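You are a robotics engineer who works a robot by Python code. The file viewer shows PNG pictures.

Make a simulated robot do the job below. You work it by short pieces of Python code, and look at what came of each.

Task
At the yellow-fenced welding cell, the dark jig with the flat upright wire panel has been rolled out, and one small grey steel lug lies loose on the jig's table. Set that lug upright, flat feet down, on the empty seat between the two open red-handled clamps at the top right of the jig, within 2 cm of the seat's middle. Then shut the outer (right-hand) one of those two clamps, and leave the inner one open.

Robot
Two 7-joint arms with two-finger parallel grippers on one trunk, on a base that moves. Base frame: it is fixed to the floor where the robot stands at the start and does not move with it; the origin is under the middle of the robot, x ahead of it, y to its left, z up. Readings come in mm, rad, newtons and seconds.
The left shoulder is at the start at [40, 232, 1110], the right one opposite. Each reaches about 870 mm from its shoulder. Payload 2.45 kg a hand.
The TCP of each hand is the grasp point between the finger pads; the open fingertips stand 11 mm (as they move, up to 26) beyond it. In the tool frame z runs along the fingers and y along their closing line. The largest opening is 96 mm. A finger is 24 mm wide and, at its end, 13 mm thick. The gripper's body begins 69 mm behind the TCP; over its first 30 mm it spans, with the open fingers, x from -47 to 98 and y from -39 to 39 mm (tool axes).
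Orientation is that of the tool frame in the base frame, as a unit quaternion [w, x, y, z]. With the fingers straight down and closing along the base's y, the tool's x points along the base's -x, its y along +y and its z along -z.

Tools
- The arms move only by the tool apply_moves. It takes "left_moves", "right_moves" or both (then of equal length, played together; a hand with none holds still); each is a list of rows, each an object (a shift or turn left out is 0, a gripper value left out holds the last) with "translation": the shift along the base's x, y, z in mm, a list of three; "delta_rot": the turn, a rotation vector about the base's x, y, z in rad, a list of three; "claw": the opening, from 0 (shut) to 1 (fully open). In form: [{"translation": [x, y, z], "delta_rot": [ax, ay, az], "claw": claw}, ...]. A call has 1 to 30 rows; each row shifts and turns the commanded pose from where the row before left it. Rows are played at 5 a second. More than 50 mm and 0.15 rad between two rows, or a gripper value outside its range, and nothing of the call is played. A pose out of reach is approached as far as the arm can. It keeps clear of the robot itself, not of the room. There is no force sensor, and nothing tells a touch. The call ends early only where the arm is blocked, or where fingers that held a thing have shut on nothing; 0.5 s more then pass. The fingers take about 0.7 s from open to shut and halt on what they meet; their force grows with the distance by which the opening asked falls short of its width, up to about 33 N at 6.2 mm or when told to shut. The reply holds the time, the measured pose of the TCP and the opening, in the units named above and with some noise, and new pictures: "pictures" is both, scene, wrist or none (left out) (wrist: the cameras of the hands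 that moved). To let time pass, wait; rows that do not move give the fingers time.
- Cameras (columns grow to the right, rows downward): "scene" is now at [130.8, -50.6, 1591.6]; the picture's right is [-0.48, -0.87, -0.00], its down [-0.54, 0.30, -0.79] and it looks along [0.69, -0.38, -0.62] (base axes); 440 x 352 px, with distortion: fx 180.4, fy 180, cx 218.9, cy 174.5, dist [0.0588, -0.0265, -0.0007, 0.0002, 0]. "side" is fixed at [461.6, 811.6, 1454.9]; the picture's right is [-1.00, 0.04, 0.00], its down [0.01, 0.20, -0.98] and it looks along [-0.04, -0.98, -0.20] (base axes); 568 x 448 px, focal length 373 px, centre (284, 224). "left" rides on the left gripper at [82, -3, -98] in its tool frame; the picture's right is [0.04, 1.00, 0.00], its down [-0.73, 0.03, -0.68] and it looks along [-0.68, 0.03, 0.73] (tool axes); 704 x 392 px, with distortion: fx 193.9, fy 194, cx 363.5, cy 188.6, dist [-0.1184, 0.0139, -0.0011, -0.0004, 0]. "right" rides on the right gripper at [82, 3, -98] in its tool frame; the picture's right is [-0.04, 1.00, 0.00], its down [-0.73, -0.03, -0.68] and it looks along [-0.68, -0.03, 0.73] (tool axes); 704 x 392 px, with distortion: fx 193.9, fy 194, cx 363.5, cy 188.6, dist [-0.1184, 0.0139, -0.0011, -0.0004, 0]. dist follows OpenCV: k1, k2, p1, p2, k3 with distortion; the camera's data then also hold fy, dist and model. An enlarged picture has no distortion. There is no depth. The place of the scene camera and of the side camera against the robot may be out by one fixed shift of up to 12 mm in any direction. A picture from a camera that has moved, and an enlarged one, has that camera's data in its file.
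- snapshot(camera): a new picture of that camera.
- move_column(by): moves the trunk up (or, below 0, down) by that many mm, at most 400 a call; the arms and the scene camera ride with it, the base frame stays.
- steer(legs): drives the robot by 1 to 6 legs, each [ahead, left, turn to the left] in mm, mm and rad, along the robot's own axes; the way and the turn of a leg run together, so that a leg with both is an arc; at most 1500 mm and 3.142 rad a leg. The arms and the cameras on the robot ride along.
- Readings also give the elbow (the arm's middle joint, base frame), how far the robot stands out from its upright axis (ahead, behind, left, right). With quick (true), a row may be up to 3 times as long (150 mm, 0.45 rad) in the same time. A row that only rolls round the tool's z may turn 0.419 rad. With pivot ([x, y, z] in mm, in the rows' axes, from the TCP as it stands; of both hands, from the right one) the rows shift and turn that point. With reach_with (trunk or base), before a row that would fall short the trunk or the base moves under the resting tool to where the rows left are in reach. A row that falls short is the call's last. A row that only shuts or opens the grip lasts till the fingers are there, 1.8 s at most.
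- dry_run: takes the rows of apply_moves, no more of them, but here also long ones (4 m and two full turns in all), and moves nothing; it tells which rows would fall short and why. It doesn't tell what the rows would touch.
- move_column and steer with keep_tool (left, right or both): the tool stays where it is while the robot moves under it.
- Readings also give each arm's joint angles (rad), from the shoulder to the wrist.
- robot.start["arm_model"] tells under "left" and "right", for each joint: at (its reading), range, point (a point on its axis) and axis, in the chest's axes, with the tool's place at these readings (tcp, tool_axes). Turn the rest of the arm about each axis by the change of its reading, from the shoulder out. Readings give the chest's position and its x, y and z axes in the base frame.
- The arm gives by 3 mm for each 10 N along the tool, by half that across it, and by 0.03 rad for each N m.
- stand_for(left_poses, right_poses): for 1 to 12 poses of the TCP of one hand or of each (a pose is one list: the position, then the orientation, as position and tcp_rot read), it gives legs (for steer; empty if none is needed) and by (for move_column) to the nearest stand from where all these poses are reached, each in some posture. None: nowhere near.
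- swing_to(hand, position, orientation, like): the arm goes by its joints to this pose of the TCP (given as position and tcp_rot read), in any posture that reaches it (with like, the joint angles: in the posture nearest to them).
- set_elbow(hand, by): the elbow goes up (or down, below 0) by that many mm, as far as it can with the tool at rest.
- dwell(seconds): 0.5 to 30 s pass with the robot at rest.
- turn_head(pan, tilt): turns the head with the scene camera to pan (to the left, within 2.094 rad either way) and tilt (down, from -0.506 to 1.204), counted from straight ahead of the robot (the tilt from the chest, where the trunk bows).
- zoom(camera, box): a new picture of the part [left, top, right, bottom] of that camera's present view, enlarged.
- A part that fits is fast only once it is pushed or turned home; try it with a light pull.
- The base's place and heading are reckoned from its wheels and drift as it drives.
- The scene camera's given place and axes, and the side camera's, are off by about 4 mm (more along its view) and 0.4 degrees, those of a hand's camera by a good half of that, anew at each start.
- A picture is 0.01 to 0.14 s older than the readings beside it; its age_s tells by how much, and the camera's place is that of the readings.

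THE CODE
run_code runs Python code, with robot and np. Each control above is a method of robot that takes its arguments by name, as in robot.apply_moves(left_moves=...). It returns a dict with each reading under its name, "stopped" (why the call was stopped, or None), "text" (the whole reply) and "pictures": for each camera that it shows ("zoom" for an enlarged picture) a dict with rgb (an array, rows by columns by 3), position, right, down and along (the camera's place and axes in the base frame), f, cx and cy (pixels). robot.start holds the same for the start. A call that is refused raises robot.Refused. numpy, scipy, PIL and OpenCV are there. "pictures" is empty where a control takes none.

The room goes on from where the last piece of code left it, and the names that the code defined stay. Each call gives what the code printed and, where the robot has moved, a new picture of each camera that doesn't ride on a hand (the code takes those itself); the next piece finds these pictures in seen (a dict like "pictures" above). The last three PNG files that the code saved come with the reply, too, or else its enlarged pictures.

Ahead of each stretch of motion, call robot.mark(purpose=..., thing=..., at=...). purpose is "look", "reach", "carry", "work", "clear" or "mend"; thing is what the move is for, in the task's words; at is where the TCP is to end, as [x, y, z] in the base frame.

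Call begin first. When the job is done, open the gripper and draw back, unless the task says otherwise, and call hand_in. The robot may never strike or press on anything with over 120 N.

Request:
begin()

```text
The code runs in /workdir/runs/start0.
time_s: 0.0
left_position: [383.6, -15.2, 998.0]
left_tcp_rot: [0.0, 0.0, 1.0, -0.001]
left_width: 95.9
left_joint angles: [1.515, 0.206, -1.121, 1.92, 1.566, -2.012, 1.679]
left_elbow: [378.0, 277.1, 1072.0]
right_position: [309.5, -330.9, 998.4]
right_tcp_rot: [-0.001, 0.0, 1.0, 0.0]
right_width: 95.9
right_joint angles: [0.984, 1.302, -0.438, 2.396, -1.335, 2.011, -2.094]
right_elbow: [135.5, -559.5, 1064.8]
trunk travel left (down, up): [-279.0, 288.0]
robot x, y, heading: [-0.3, -1.1, 0.002]
stands out: [453.0, 276.0, 342.0, 639.0]
chest position: [24.3, -1.3, 1110.9]
chest axes: [[0.9951, 0.0002, -0.0984], [0.0, 1.0, 0.0024], [0.0984, -0.0024, 0.9951]]
head pan, tilt: [-0.506, 0.663]
at 0 s; pictures: scene, side
```

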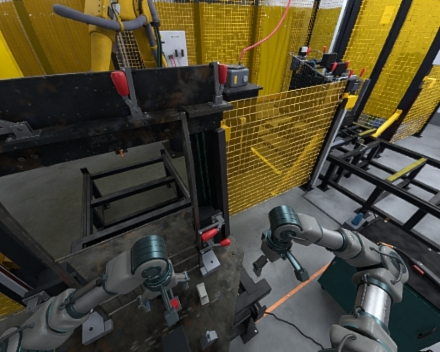

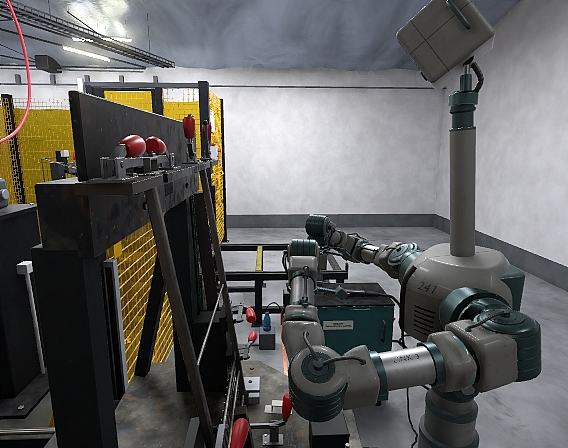

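```python
print(robot.start.keys())
print(robot.start['arm_model'])
for k,v in robot.start['pictures'].items():
    print(k,{a:b for a,b in v.items() if a!='rgb'})
z1=robot.zoom(camera='scene',box=[100,40,260,168])
z2=robot.zoom(camera='scene',box=[140,220,280,332])
z3=robot.zoom(camera='side',box=[90,100,240,220])
print(z1['text'])
```

```text
dict_keys(['stopped', 'text', 'time_s', 'left_position', 'left_tcp_rot', 'left_width', 'left_joint angles', 'left_elbow', 'right_position', 'right_tcp_rot', 'right_width', 'right_joint angles', 'right_elbow', 'trunk travel left (down, up)', 'robot x, y, heading', 'stands out', 'chest position', 'chest axes', 'head pan, tilt', 'pictures', 'arm_model'])
{'left': {'at': [1.51495, 0.20665, -1.12033, 1.92056, 1.56539, -2.01167, 1.67918], 'range': [[-1.15192, 2.96706], [-0.40143, 2.56563], [-2.56563, 2.56563], [0.03491, 2.51327], [-2.86234, 2.86234], [-2.00713, 2.00713], [-3.00197, 3.00197]], 'point': [[15.8, 164.0, 0.6], [15.9, 235.0, 0.4], [116.5, 256.1, -4.9], [357.6, 278.5, -4.3], [373.4, 184.3, 41.2], [343.2, -9.0, 131.4], [348.8, -9.2, 76.7]], 'axis': [[-0.0002, -1.0, 0.0024], [0.0522, 0.0023, 0.9986], [-0.9775, -0.2048, 0.0516], [0.0421, -0.4283, -0.9026], [0.1406, 0.897, -0.4191], [-0.9889, 0.107, -0.1028], [-0.1029, 0.0052, 0.9947]], 'slides': [False, False, False, False, False, False, False], 'tcp': [364.4, -10.0, -74.1], 'tool_axes': [[-0.9947, -0.0011, -0.1029], [-0.0006, 1.0, -0.0052], [0.1029, -0.0052, -0.9947]]}, 'right': {'at': [0.98419, 1.30202, -0.43755, 2.39616, -1.335, 2.01062, -2.09387], 'range': [[-1.15192, 2.96706], [-0.40143, 2.56563], [-2.56563, 2.56563], [0.03491, 2.51327], [-2.86234, 2.86234], [-2.00713, 2.00713], [-3.00197, 3.00197]], 'point': [[15.8, -158.8, 1.3], [15.7, -229.8, 1.5], [38.5, -329.1, -13.3],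 [117.3, -557.3, -31.7], [181.9, -495.0, 24.4], [269.5, -325.7, 124.8], [275.0, -326.0, 70.1]], 'axis': [[-0.0002, -1.0, 0.0024], [-0.5504, -0.0018, -0.8349], [0.2215, -0.9645, -0.1439], [-0.496, -0.2385, 0.835], [0.4067, 0.7858, 0.466], [-0.8618, 0.4992, -0.0895], [0.101, -0.0041, -0.9949]], 'slides': [False, False, False, False, False, False, False], 'tcp': [290.4, -326.6, -80.7], 'tool_axes': [[-0.9949, -0.0005, -0.101], [0.0, 1.0, -0.0042], [0.101, -0.0041, -0.9949]]}}
scene {'position': array([ 130.8,  -50.6, 1591.6]), 'right': array([-4.846e-01, -8.747e-01, -3.000e-04]), 'down': array([-0.5411,  0.3   , -0.7856]), 'along': array([ 0.6873, -0.3806, -0.6187]), 'f': 180.4, 'cx': 218.9, 'cy': 174.5, 'fy': 180.0, 'dist': array([ 0.0588, -0.0265, -0.0007,  0.0002,  0.    ]), 'model': 'radial', 'age_s': 0.104}
right {'position': array([ 226.2, -328.8, 1095.6]), 'right': array([3.970e-02, 9.992e-01, 4.000e-04]), 'down': array([ 0.7335, -0.0294,  0.6791]), 'along': array([ 0.6784, -0.0266, -0.7341]), 'f': 193.9, 'cx': 363.5, 'cy': 188.6, 'fy': 194.0, 'dist': array([-0.1184,  0.0139, -0.0011, -0.0004,  0.    ]), 'model': 'radial', 'age_s': 0.118}
left {'position': array([ 300.2,  -18.4, 1094.9]), 'right': array([-4.120e-02,  9.992e-01,  9.000e-04]), 'down': array([0.7317, 0.0296, 0.681 ]), 'along': array([ 0.6804,  0.0287, -0.7323]), 'f': 193.9, 'cx': 363.5, 'cy': 188.6, 'fy': 194.0, 'dist': array([-0.1184,  0.0139, -0.0011, -0.0004,  0.    ]), 'model': 'radial', 'age_s': 0.122}
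side {'position': array([ 461.6,  811.6, 1454.9]), 'right': array([-0.9993,  0.0384,  0.    ]), 'down': array([ 0.0077,  0.2012, -0.9795]), 'along': array([-0.0376, -0.9788, -0.2013]), 'f': 373.4, 'cx': 284.0, 'cy': 224.0, 'age_s': 0.114}
2.79 times; it has an f, cx and cy of its own
at 0 s; pictures: 002_zoom.png, 003_zoom.png, 004_zoom.png
```

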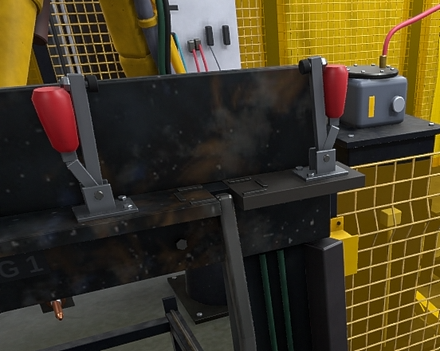

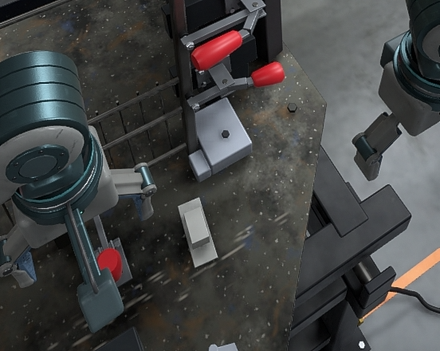

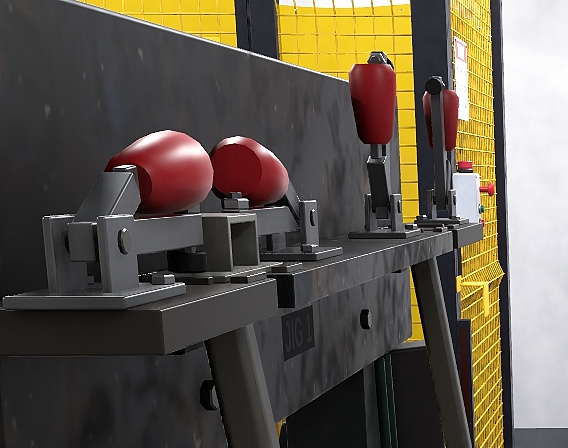

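```python
from PIL import Image
import cv2
def save(p,name,s=2):
    im=Image.fromarray(p['rgb']); im=im.resize((int(im.width*s),int(im.height*s)),Image.LANCZOS); im.save(name)
def Z(cam,box,name,s=2):
    r=robot.zoom(camera=cam,box=box); p=r['pictures']['zoom']; save(p,name,s); return p
S=robot.start['pictures']
save(S['left'],'l.png');save(S['right'],'r.png');save(S['scene'],'s.png',3)
```

```text
at 0 s; pictures: l.png, r.png, s.png
```

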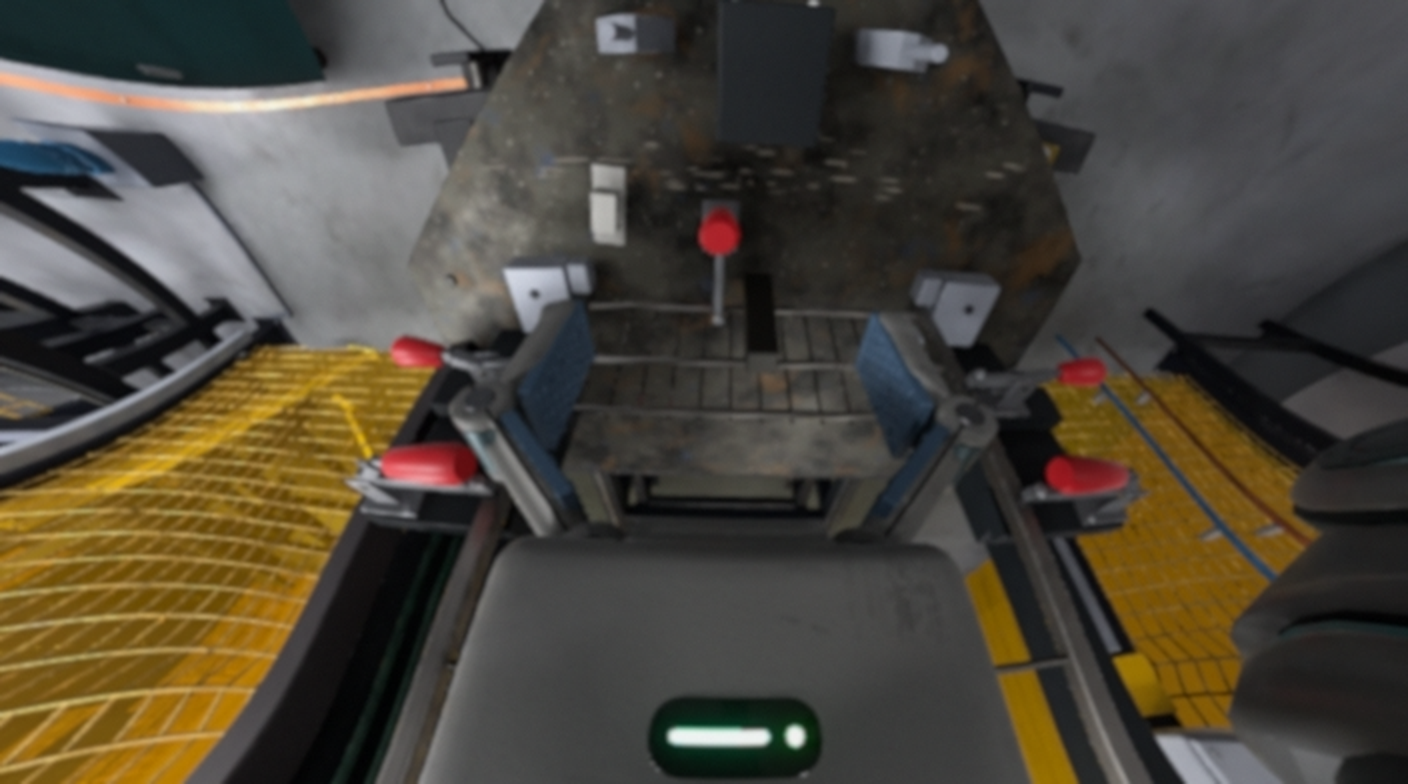

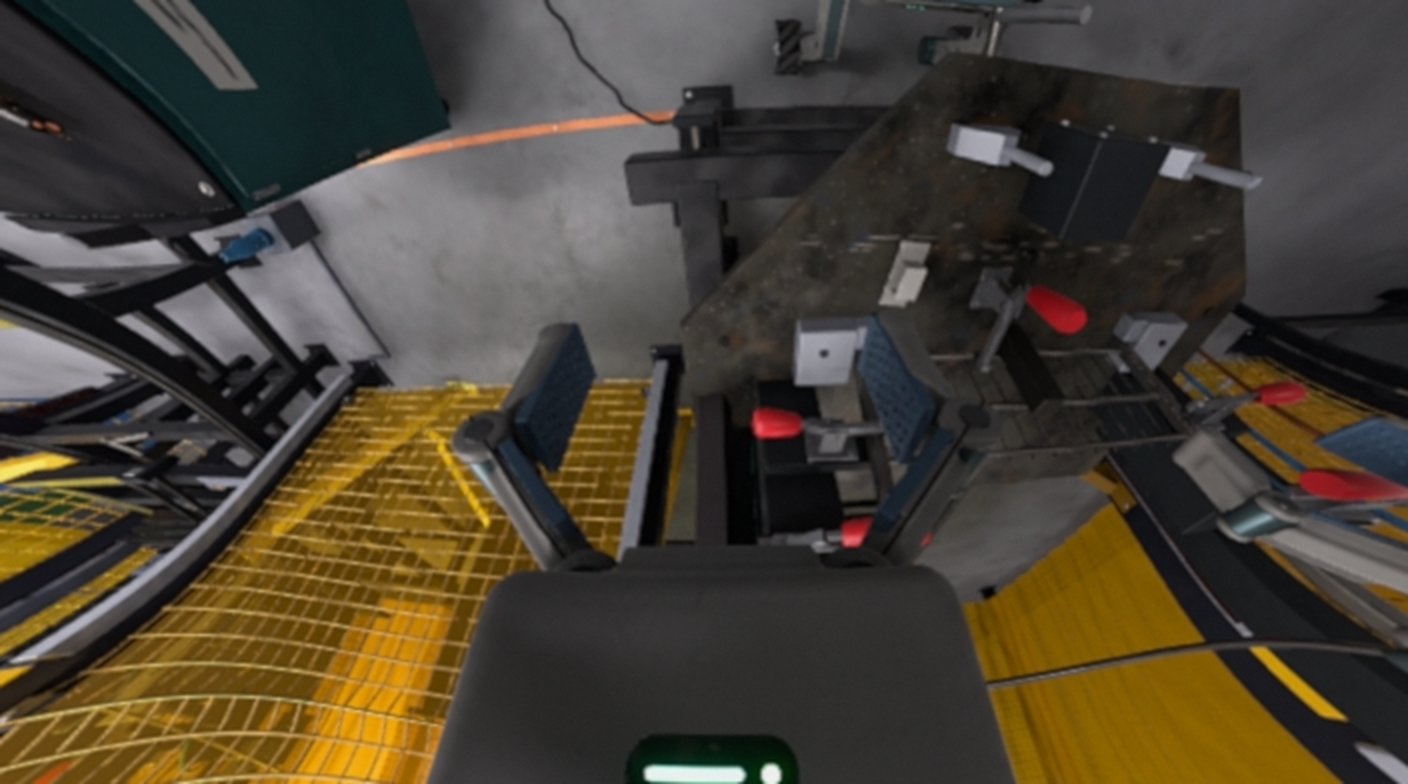

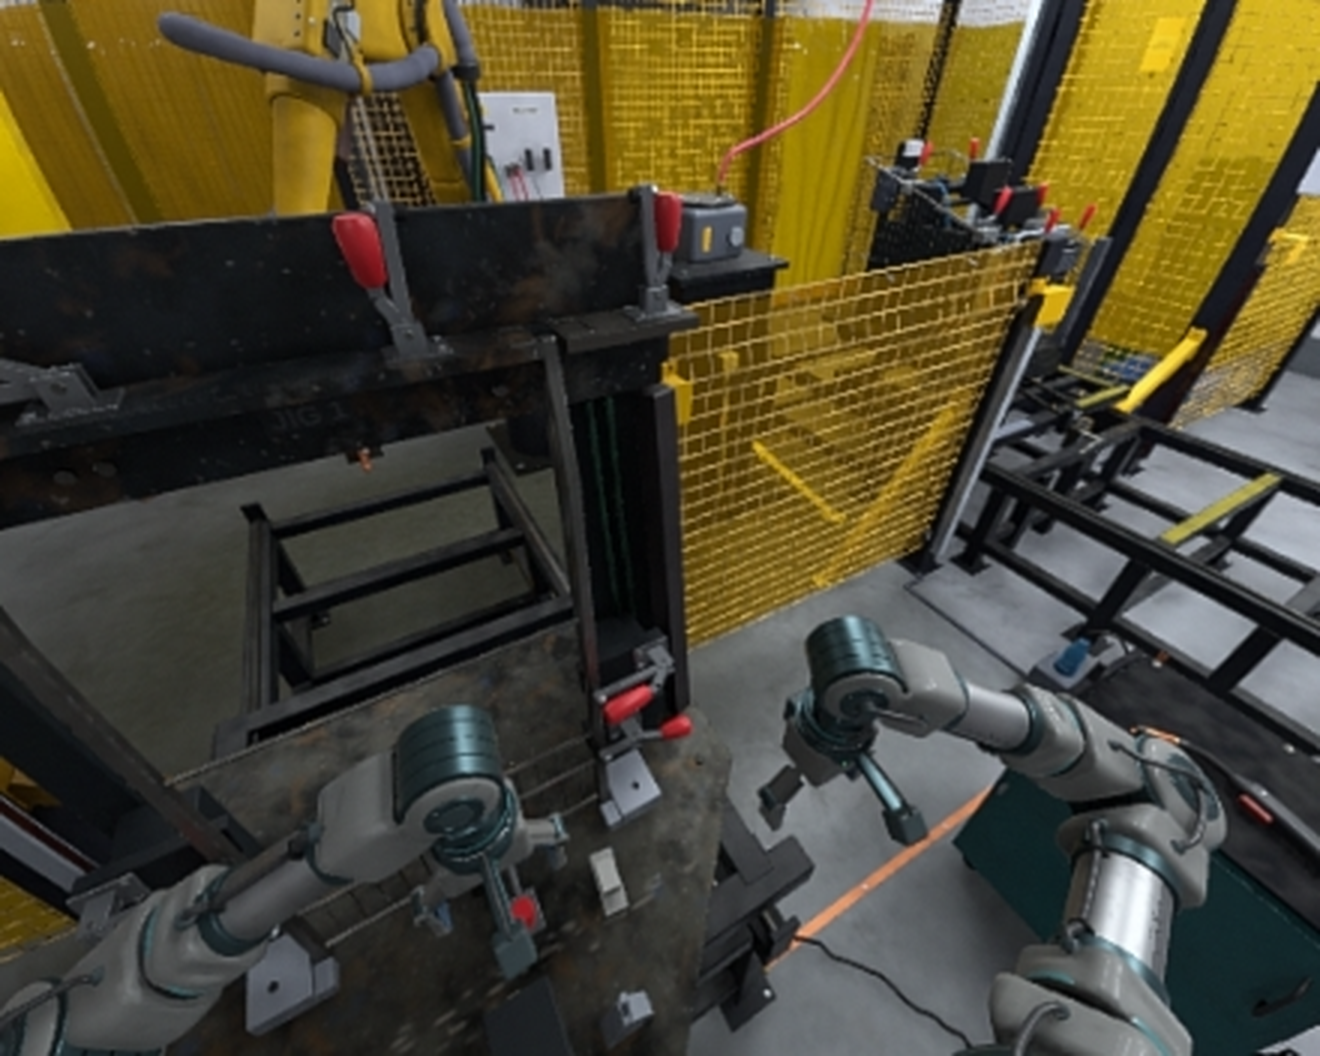

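```python
zs1=Z('scene',[150,80,220,136],'a.png',2.5)
zs2=Z('scene',[180,55,255,115],'b.png',2.5)
zs3=Z('scene',[175,270,235,318],'c.png',2.5)
```

```text
at 0 s; pictures: a.png, b.png, c.png
```

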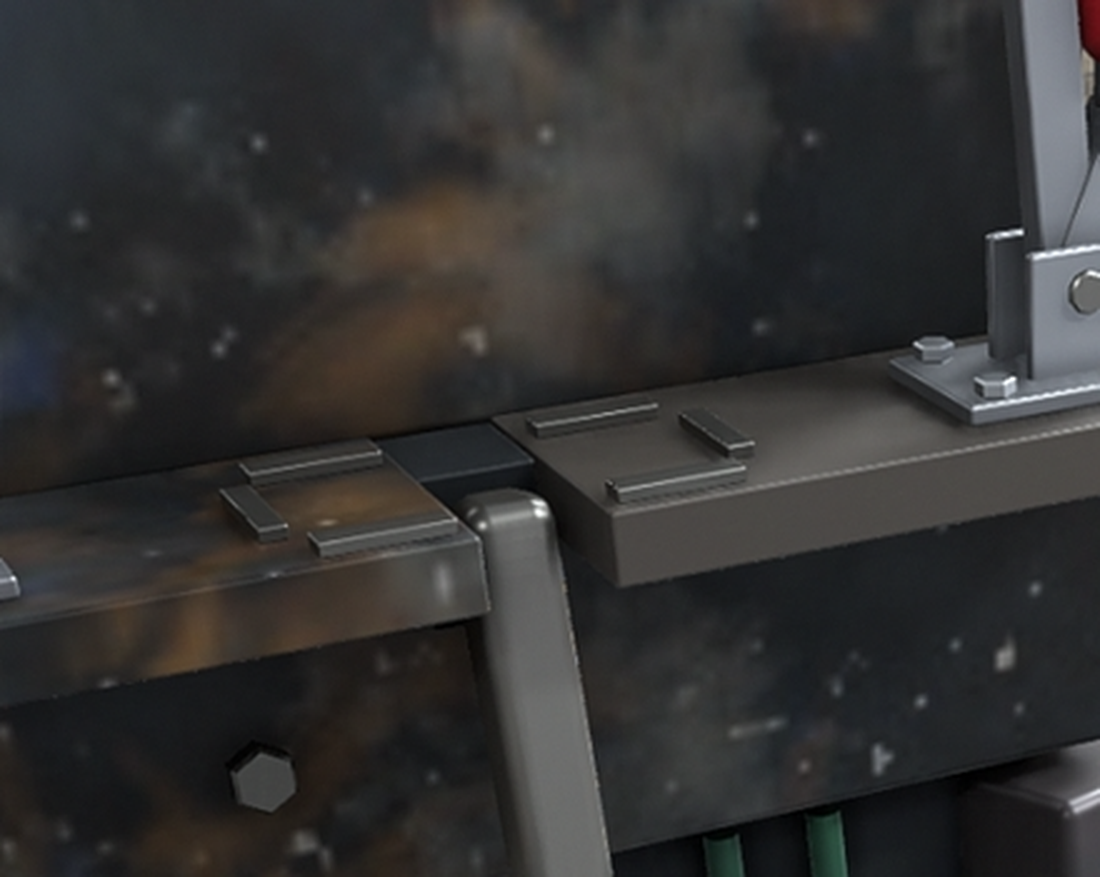

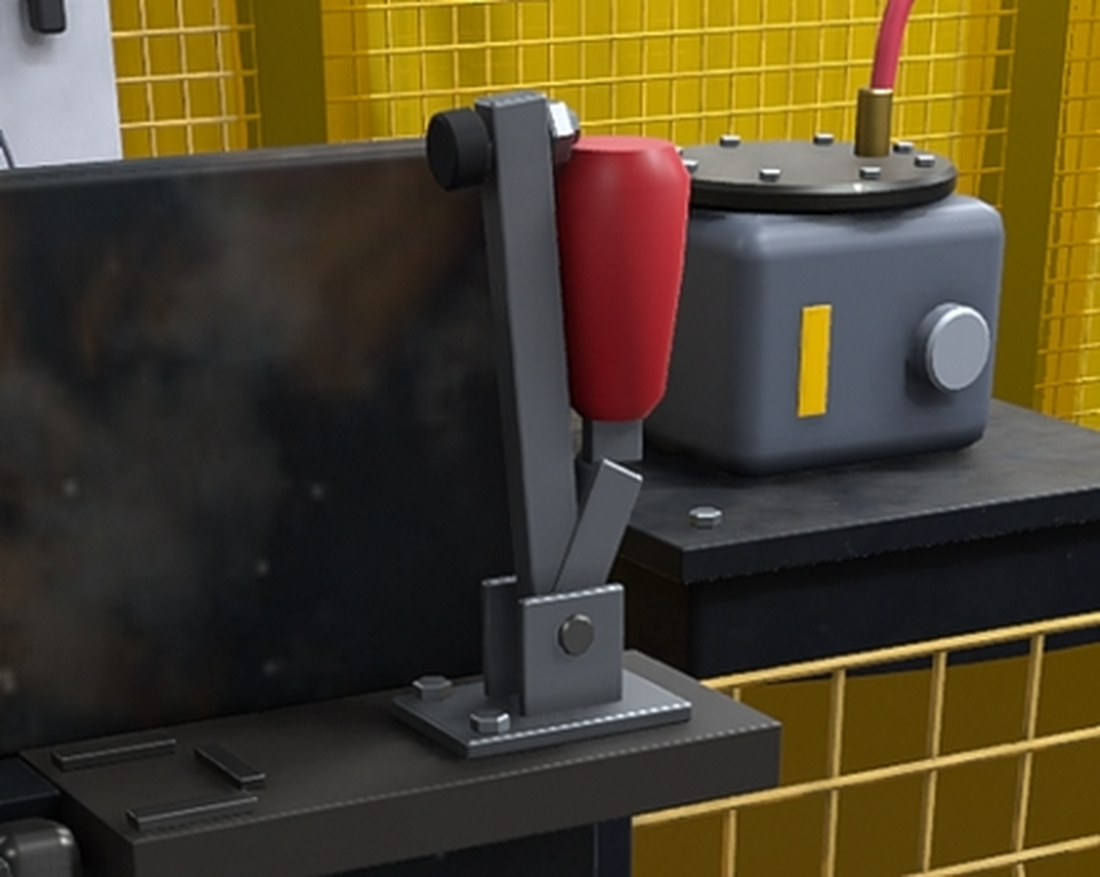

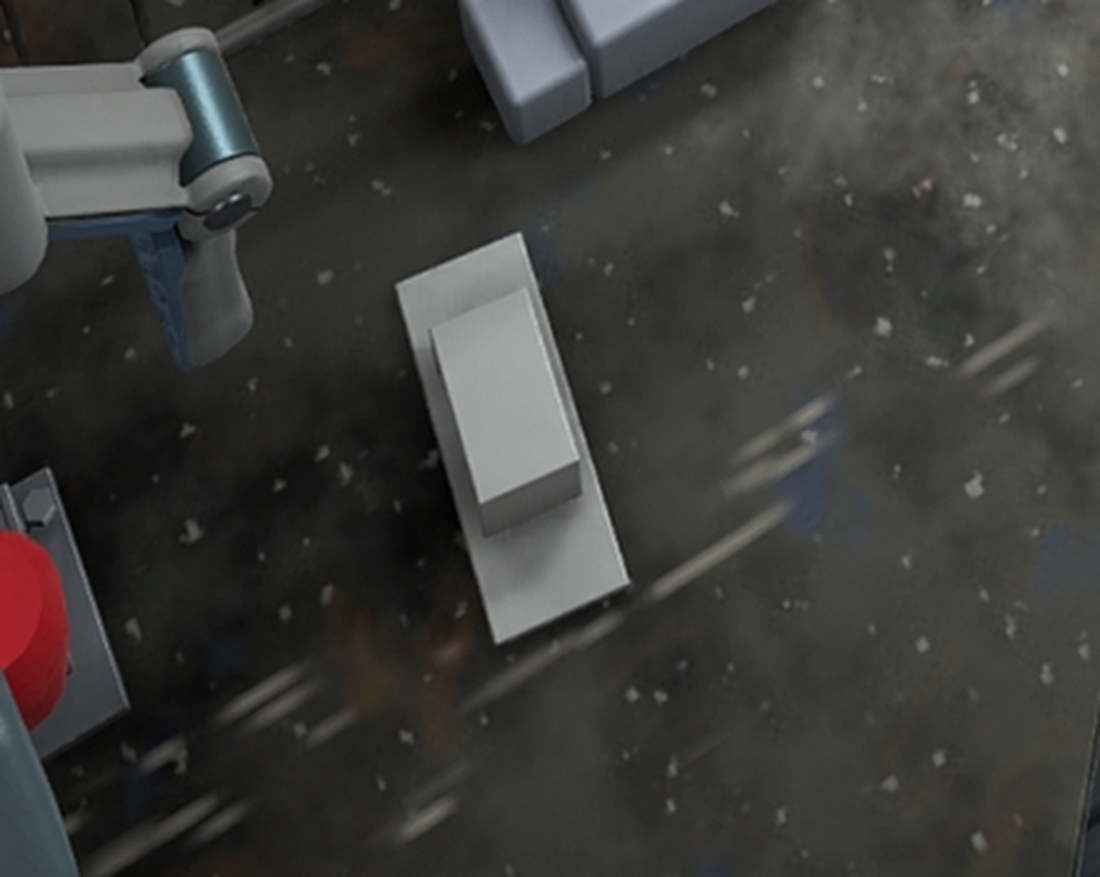

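```python
zl1=Z('left',[270,75,345,130],'a.png',2)
zr1=Z('right',[415,110,490,165],'b.png',2)
zd1=Z('side',[230,360,310,430],'c.png',2)
for p in (zl1,zr1,zd1,zs1,zs2,zs3): print(p['rgb'].shape,{a:b for a,b in p.items() if a!='rgb'})
```

```text
(390, 704, 3) {'position': array([ 300.2,  -18.4, 1094.9]), 'right': array([-4.120e-02,  9.992e-01,  9.000e-04]), 'down': array([0.7317, 0.0296, 0.681 ]), 'along': array([ 0.6804,  0.0287, -0.7323]), 'f': 1205.3, 'cx': 722.3, 'cy': 758.5, 'age_s': 0.122}
(390, 704, 3) {'position': array([ 226.2, -328.8, 1095.6]), 'right': array([3.970e-02, 9.992e-01, 4.000e-04]), 'down': array([ 0.7335, -0.0294,  0.6791]), 'along': array([ 0.6784, -0.0266, -0.7341]), 'f': 1243.3, 'cx': -253.1, 'cy': 543.3, 'age_s': 0.118}
(448, 568, 3) {'position': array([ 461.6,  811.6, 1454.9]), 'right': array([-0.9993,  0.0384,  0.    ]), 'down': array([ 0.0077,  0.2012, -0.9795]), 'along': array([-0.0376, -0.9788, -0.2013]), 'f': 2389.6, 'cx': 373.6, 'cy': -870.4, 'age_s': 0.114}
(351, 440, 3) {'position': array([ 130.8,  -50.6, 1591.6]), 'right': array([-4.846e-01, -8.747e-01, -3.000e-04]), 'down': array([-0.5411,  0.3   , -0.7856]), 'along': array([ 0.6873, -0.3806, -0.6187]), 'f': 1145.3, 'cx': 432.9, 'cy': 592.4, 'age_s': 0.104}
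(351, 440, 3) {'position': array([ 130.8,  -50.6, 1591.6]), 'right': array([-4.846e-01, -8.747e-01, -3.000e-04]), 'down': array([-0.5411,  0.3   , -0.7856]), 'along': array([ 0.6873, -0.3806, -0.6187]), 'f': 1068.3, 'cx': 228.2, 'cy': 697.3, 'age_s': 0.104}
(351, 440, 3) {'position': array([ 130.8,  -50.6, 1591.6]), 'right': array([-4.846e-01, -8.747e-01, -3.000e-04]), 'down': array([-0.5411,  0.3   , -0.7856]), 'along': array([ 0.6873, -0.3806, -0.6187]), 'f': 1344.1, 'cx': 321.8, 'cy': -699.1, 'age_s': 0.104}
at 0 s; pictures: a.png, b.png, c.png
```

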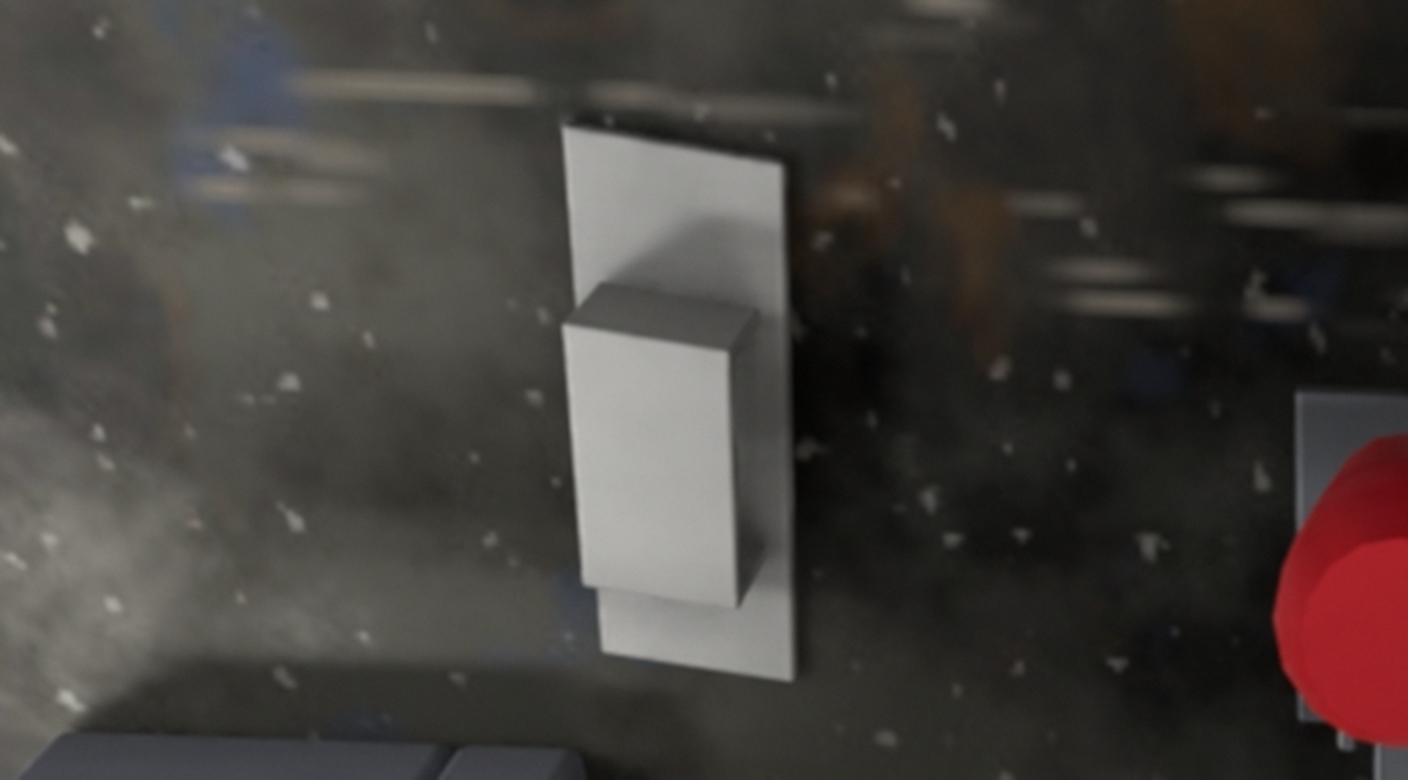

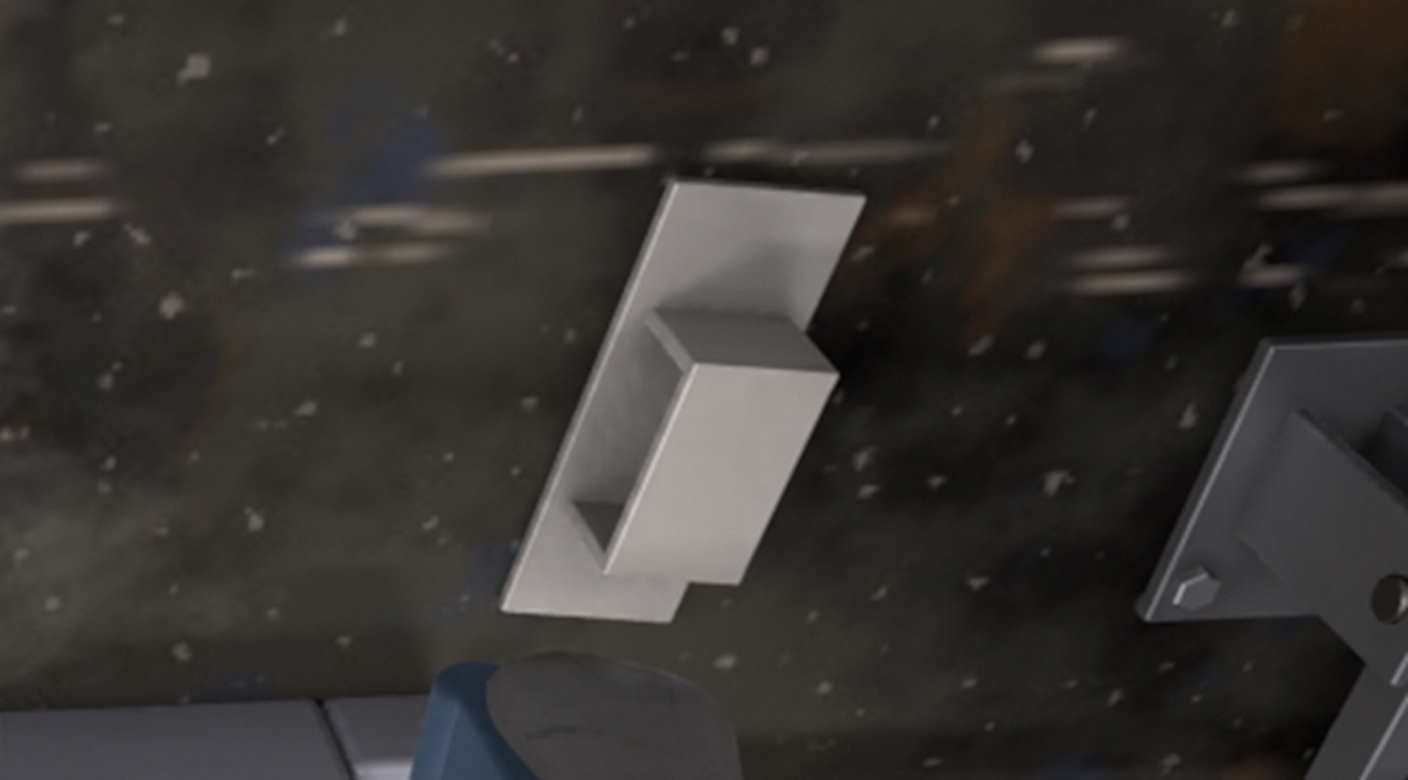

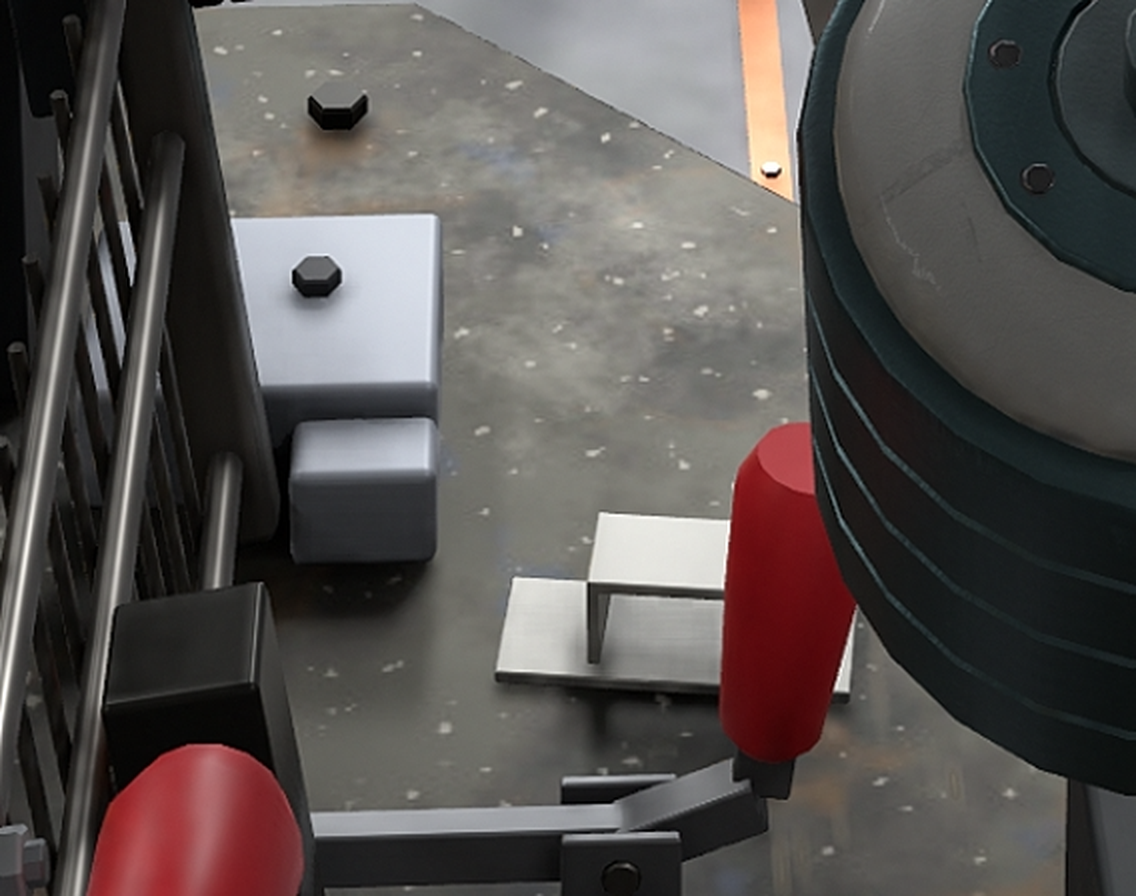

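```python
zd2=Z('side',[160,105,240,175],'a.png',2)
zd3=Z('side',[90,125,185,200],'b.png',2)
zs4=Z('scene',[0,90,80,154],'c.png',2.5)
```

```text
at 0 s; pictures: a.png, b.png, c.png
```

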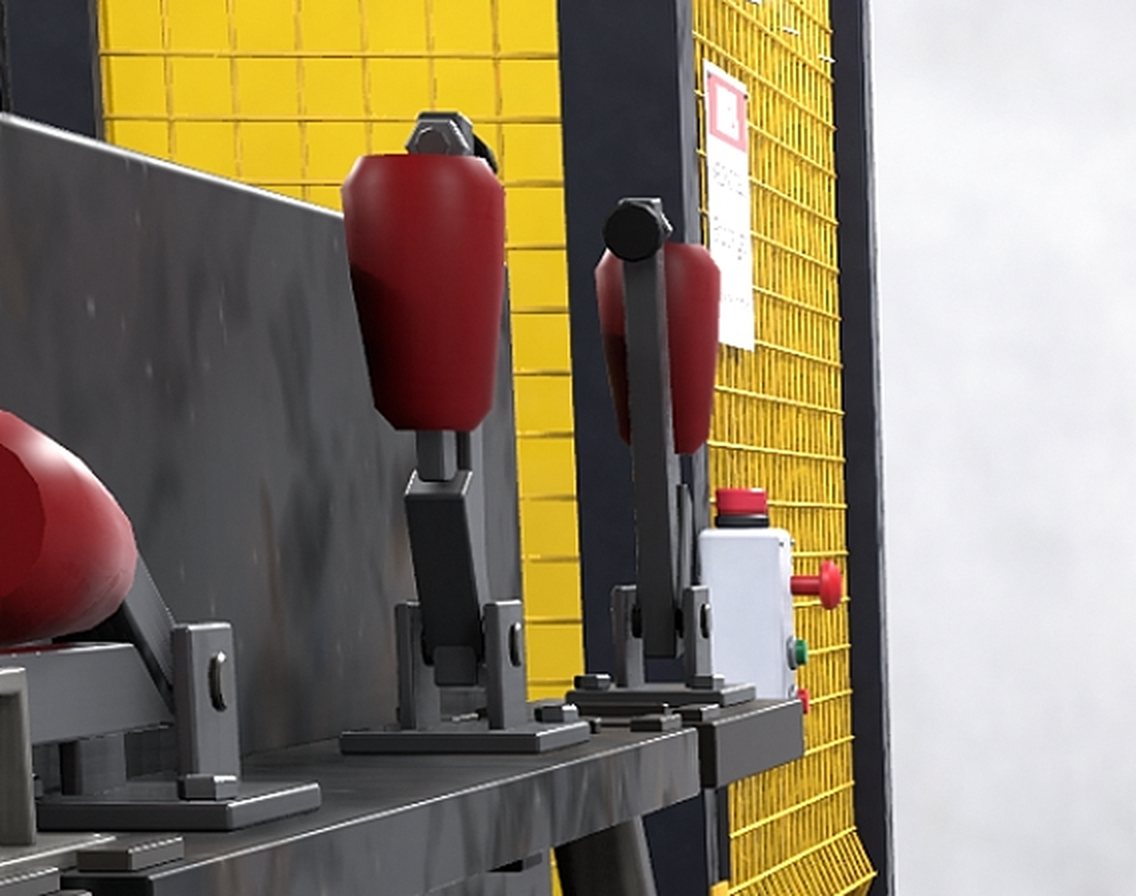

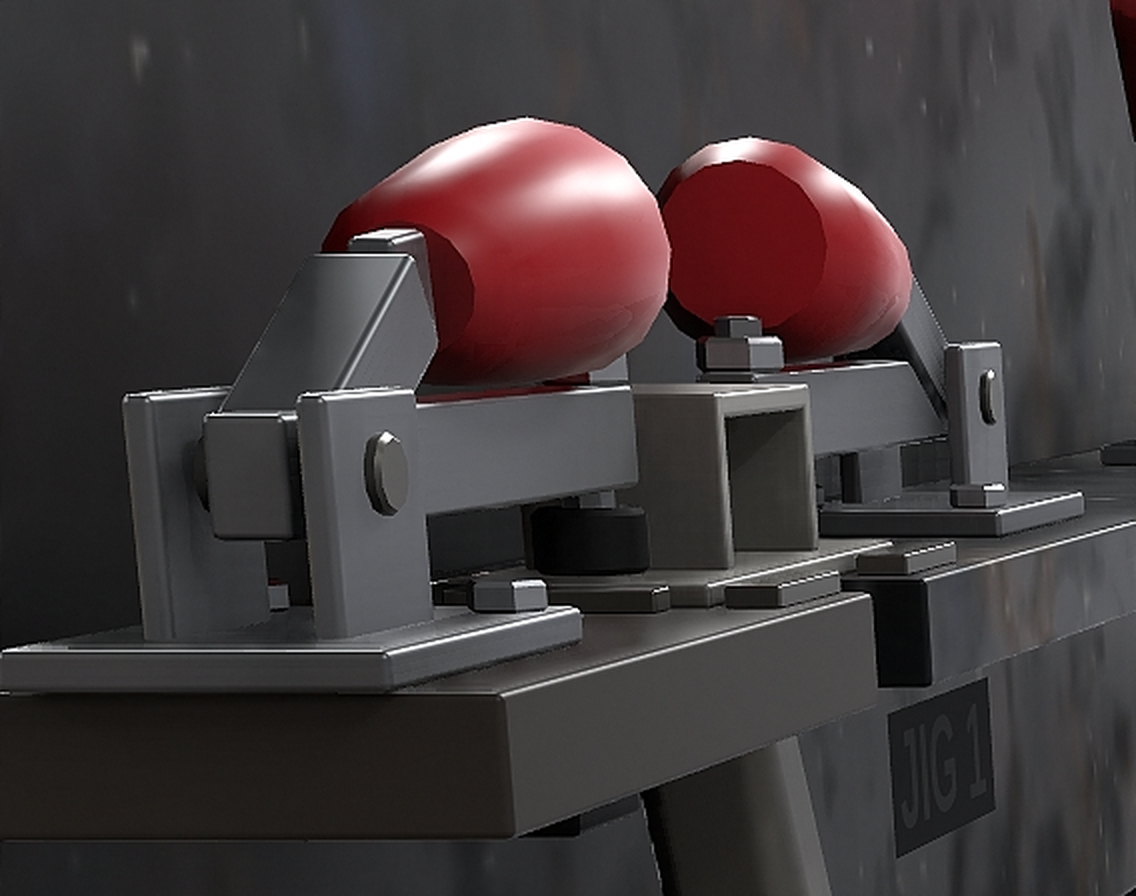

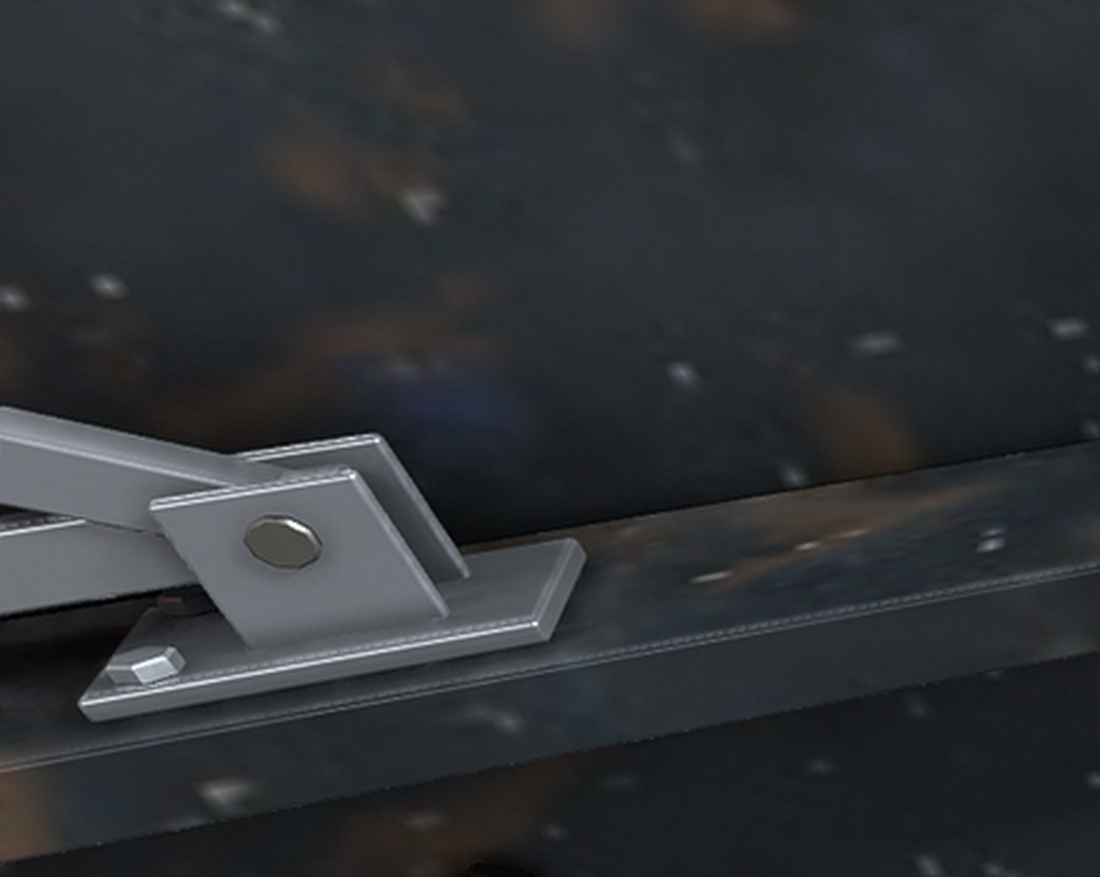

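```python
def ray(p,uv,s=1):
    u=(uv[0]+0.5)/s-0.5; v=(uv[1]+0.5)/s-0.5
    u=uv[0]/s; v=uv[1]/s
    if 'dist' in p and p.get('dist') is not None:
        K=np.array([[p['f'],0,p['cx']],[0,p.get('fy',p['f']),p['cy']],[0,0,1]])
        x,y=cv2.undistortPoints(np.array([[[u,v]]],float),K,np.array(p['dist'])).ravel()
    else:
        x=(u-p['cx'])/p['f'];y=(v-p['cy'])/p['f']
    d=p['along']+x*p['right']+y*p['down']
    return np.array(p['position'],float),d/np.linalg.norm(d)
def tri(rs):
    A=np.zeros((3,3));b=np.zeros(3)
    for o,d in rs:
        M=np.eye(3)-np.outer(d,d);A+=M;b+=M@o
    X=np.linalg.solve(A,b)
    return X,[round(float(np.linalg.norm(np.cross(X-o,d))),1) for o,d in rs]
def hit(r,ax,val):
    o,d=r; return o+d*(val-o[ax])/d[ax]
def proj(p,X,s=1):
    q=np.array(X,float)-p['position'];x=q@p['right']/(q@p['along']);y=q@p['down']/(q@p['along'])
    if p.get('dist') is not None:
        k1,k2,p1,p2,k3=p['dist'];r2=x*x+y*y;g=1+k1*r2+k2*r2*r2+k3*r2**3
        x,y=x*g+2*p1*x*y+p2*(r2+2*x*x),y*g+p1*(r2+2*y*y)+2*p2*x*y
    return np.array([x*p['f']+p['cx'],y*p.get('fy',p['f'])+p['cy']])*s
np.set_printoptions(precision=1,suppress=True)
sc=dict(A=(397,286),B=(521,233),C=(629,582),D=(498,642),a=(431,330),b=(527,288),c=(578,459),d=(479,503))
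le=dict(C=(563,127),D=(782,162),A=(794,681),B=(602,651),c=(564,323),d=(729,350),a=(737,606),b=(583,583))
ri=dict(C=(674,181),D=(865,197),A=(669,622),B=(503,609),c=(694,365),d=(837,373),a=(740,583),b=(607,572))
sd=dict(B=(513,578),A=(497,673),b=(599,514),a=(588,582),D=(850,693))
L={}
for k in sc:
    X,e=tri([ray(zl1,le[k],2),ray(zr1,ri[k],2)]);L[k]=X
    print(k,X,e,'scene resid',proj(zs3,X,2.5)-sc[k], hit(ray(zs3,sc[k],2.5),2,X[2])-X, (hit(ray(zd1,sd[k],2),1,X[1])-X) if k in sd else '')
for a,b in ['AB','CD','AD','BC','ab','cd','ad','bc']: print(a,b,np.linalg.norm(L[a]-L[b]),np.degrees(np.arctan2(*(L[a]-L[b])[[1,0]])))
print('pivot front',tri([ray(zs2,(576,634),2.5),ray(zd2,(706,621),2)]))
print('pad',tri([ray(zs2,(443,150),2.5),ray(zd2,(632,232),2)]))
print('handle top',tri([ray(zs2,(622,143),2.5),ray(zd2,(657,244),2)]))
print('plate corner',tri([ray(zs2,(779,722),2.5),ray(zd2,(803,700),2)]))
print('base corner fl',tri([ray(zs2,(468,744),2.5),ray(zd2,(719,690),2)]))
print('bolt',tri([ray(zs2,(490,716),2.5),ray(zd2,(704,676),2)]))
print('bolt',tri([ray(zs2,(432,682),2.5),ray(zd2,(592,676),2)]))
```

```text
A [ 481.  -121.5  700.1] [2.2, 2.2] scene resid [-32.9 -25.6] [-9.1 -4.8  0. ] [ 0.4 -0.  16.1]
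B [ 476.9 -152.9  700.4] [2.1, 2.1] scene resid [-32.7 -24.3] [-8.9 -4.8  0. ] [ 1.2  0.  15.6]
C [ 398.2 -143.4  699.1] [1.7, 1.7] scene resid [-34.1 -26.6] [-8.5 -4.6  0. ] 
D [ 401.5 -112.   699.9] [2.0, 2.0] scene resid [-34.4 -24.9] [-8.1 -4.9  0. ] [ 1.9 -0.  16.4]
a [ 459.2 -123.   722.1] [2.3, 2.3] scene resid [-32.2 -23.9] [-8.3 -4.6  0. ] [ 1.7  0.  15.3]
b [ 456.5 -146.4  721.9] [2.1, 2.1] scene resid [-33.  -22.7] [-8.2 -4.8  0. ] [ 1.9  0.  14.9]
c [ 418.9 -141.9  720.9] [2.2, 2.2] scene resid [-32.8 -25.4] [-8.3 -4.4  0. ] 
d [ 421.4 -118.4  721. ] [2.0, 2.0] scene resid [-31.8 -24. ] [-7.8 -4.4 -0. ] 
A B 31.637936723216853 82.51247982913335
C D 31.617600829181438 -96.02004938229797
A D 80.08742563890591 -6.858085142204019
B C 79.28784082998656 -6.881331277818779
a b 23.52165029167192 83.18851387956995
c d 23.59701883597223 -96.05687231607591
a d 38.19258573550321 -7.00064545576653
b c 37.88084459325108 -6.890932061882794
pivot front (array([ 635.4, -330.7, 1433.3]), [3.5, 3.5])
pad (array([ 645.7, -308.1, 1520. ]), [3.1, 3.1])
handle top (array([ 646.2, -346.8, 1519.1]), [3.6, 3.6])
plate corner (array([ 618.9, -370.9, 1413.9]), [3.5, 3.5])
base corner fl (array([ 628.4, -301.4, 1417.9]), [4.0, 4.0])
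bolt (array([ 632.9, -308.9, 1421. ]), [3.8, 3.8])
bolt (array([ 658.4, -308.4, 1421.1]), [3.7, 3.7])
at 0 s; pictures: none, as the robot has not moved
```

```python
zs5=Z('scene',[180,195,320,307],'a.png',3)
zr2=Z('right',[215,140,515,306],'b.png',2)
zl2=Z('left',[160,110,400,280],'c.png',2)
for nm,uv in dict(r1=(240,465),r2=(380,452),r3=(220,488),r4=(286,527),r5=(310,535),r6=(456,521),r7=(528,420),r8=(657,406),r9=(680,413),r10=(752,443),r11=(608,480),r12=(744,466),back=(493,417),front=(611,517),front2=(482,540)).items():
    print(nm,hit(ray(zs1,uv,2.5),2,1416.5 if nm[0]=='r' else 1413.5))
```

```text
r1 [ 657.3 -169.  1416.5]
r2 [ 651.8 -193.2 1416.5]
r3 [ 647.2 -162.5 1416.5]
r4 [ 622.6 -167.  1416.5]
r5 [ 616.9 -169.5 1416.5]
r6 [ 611.2 -193.5 1416.5]
r7 [ 655.6 -223.  1416.5]
r8 [ 651.4 -247.1 1416.5]
r9 [ 645.5 -249.4 1416.5]
r10 [ 623.5 -254.3 1416.5]
r11 [ 617.8 -224.  1416.5]
r12 [ 612.8 -248.1 1416.5]
back [ 669.5 -220.7 1413.5]
front [ 608.2 -220.4 1413.5]
front2 [ 608.5 -196.8 1413.5]
at 0 s; pictures: a.png, b.png, c.png
```

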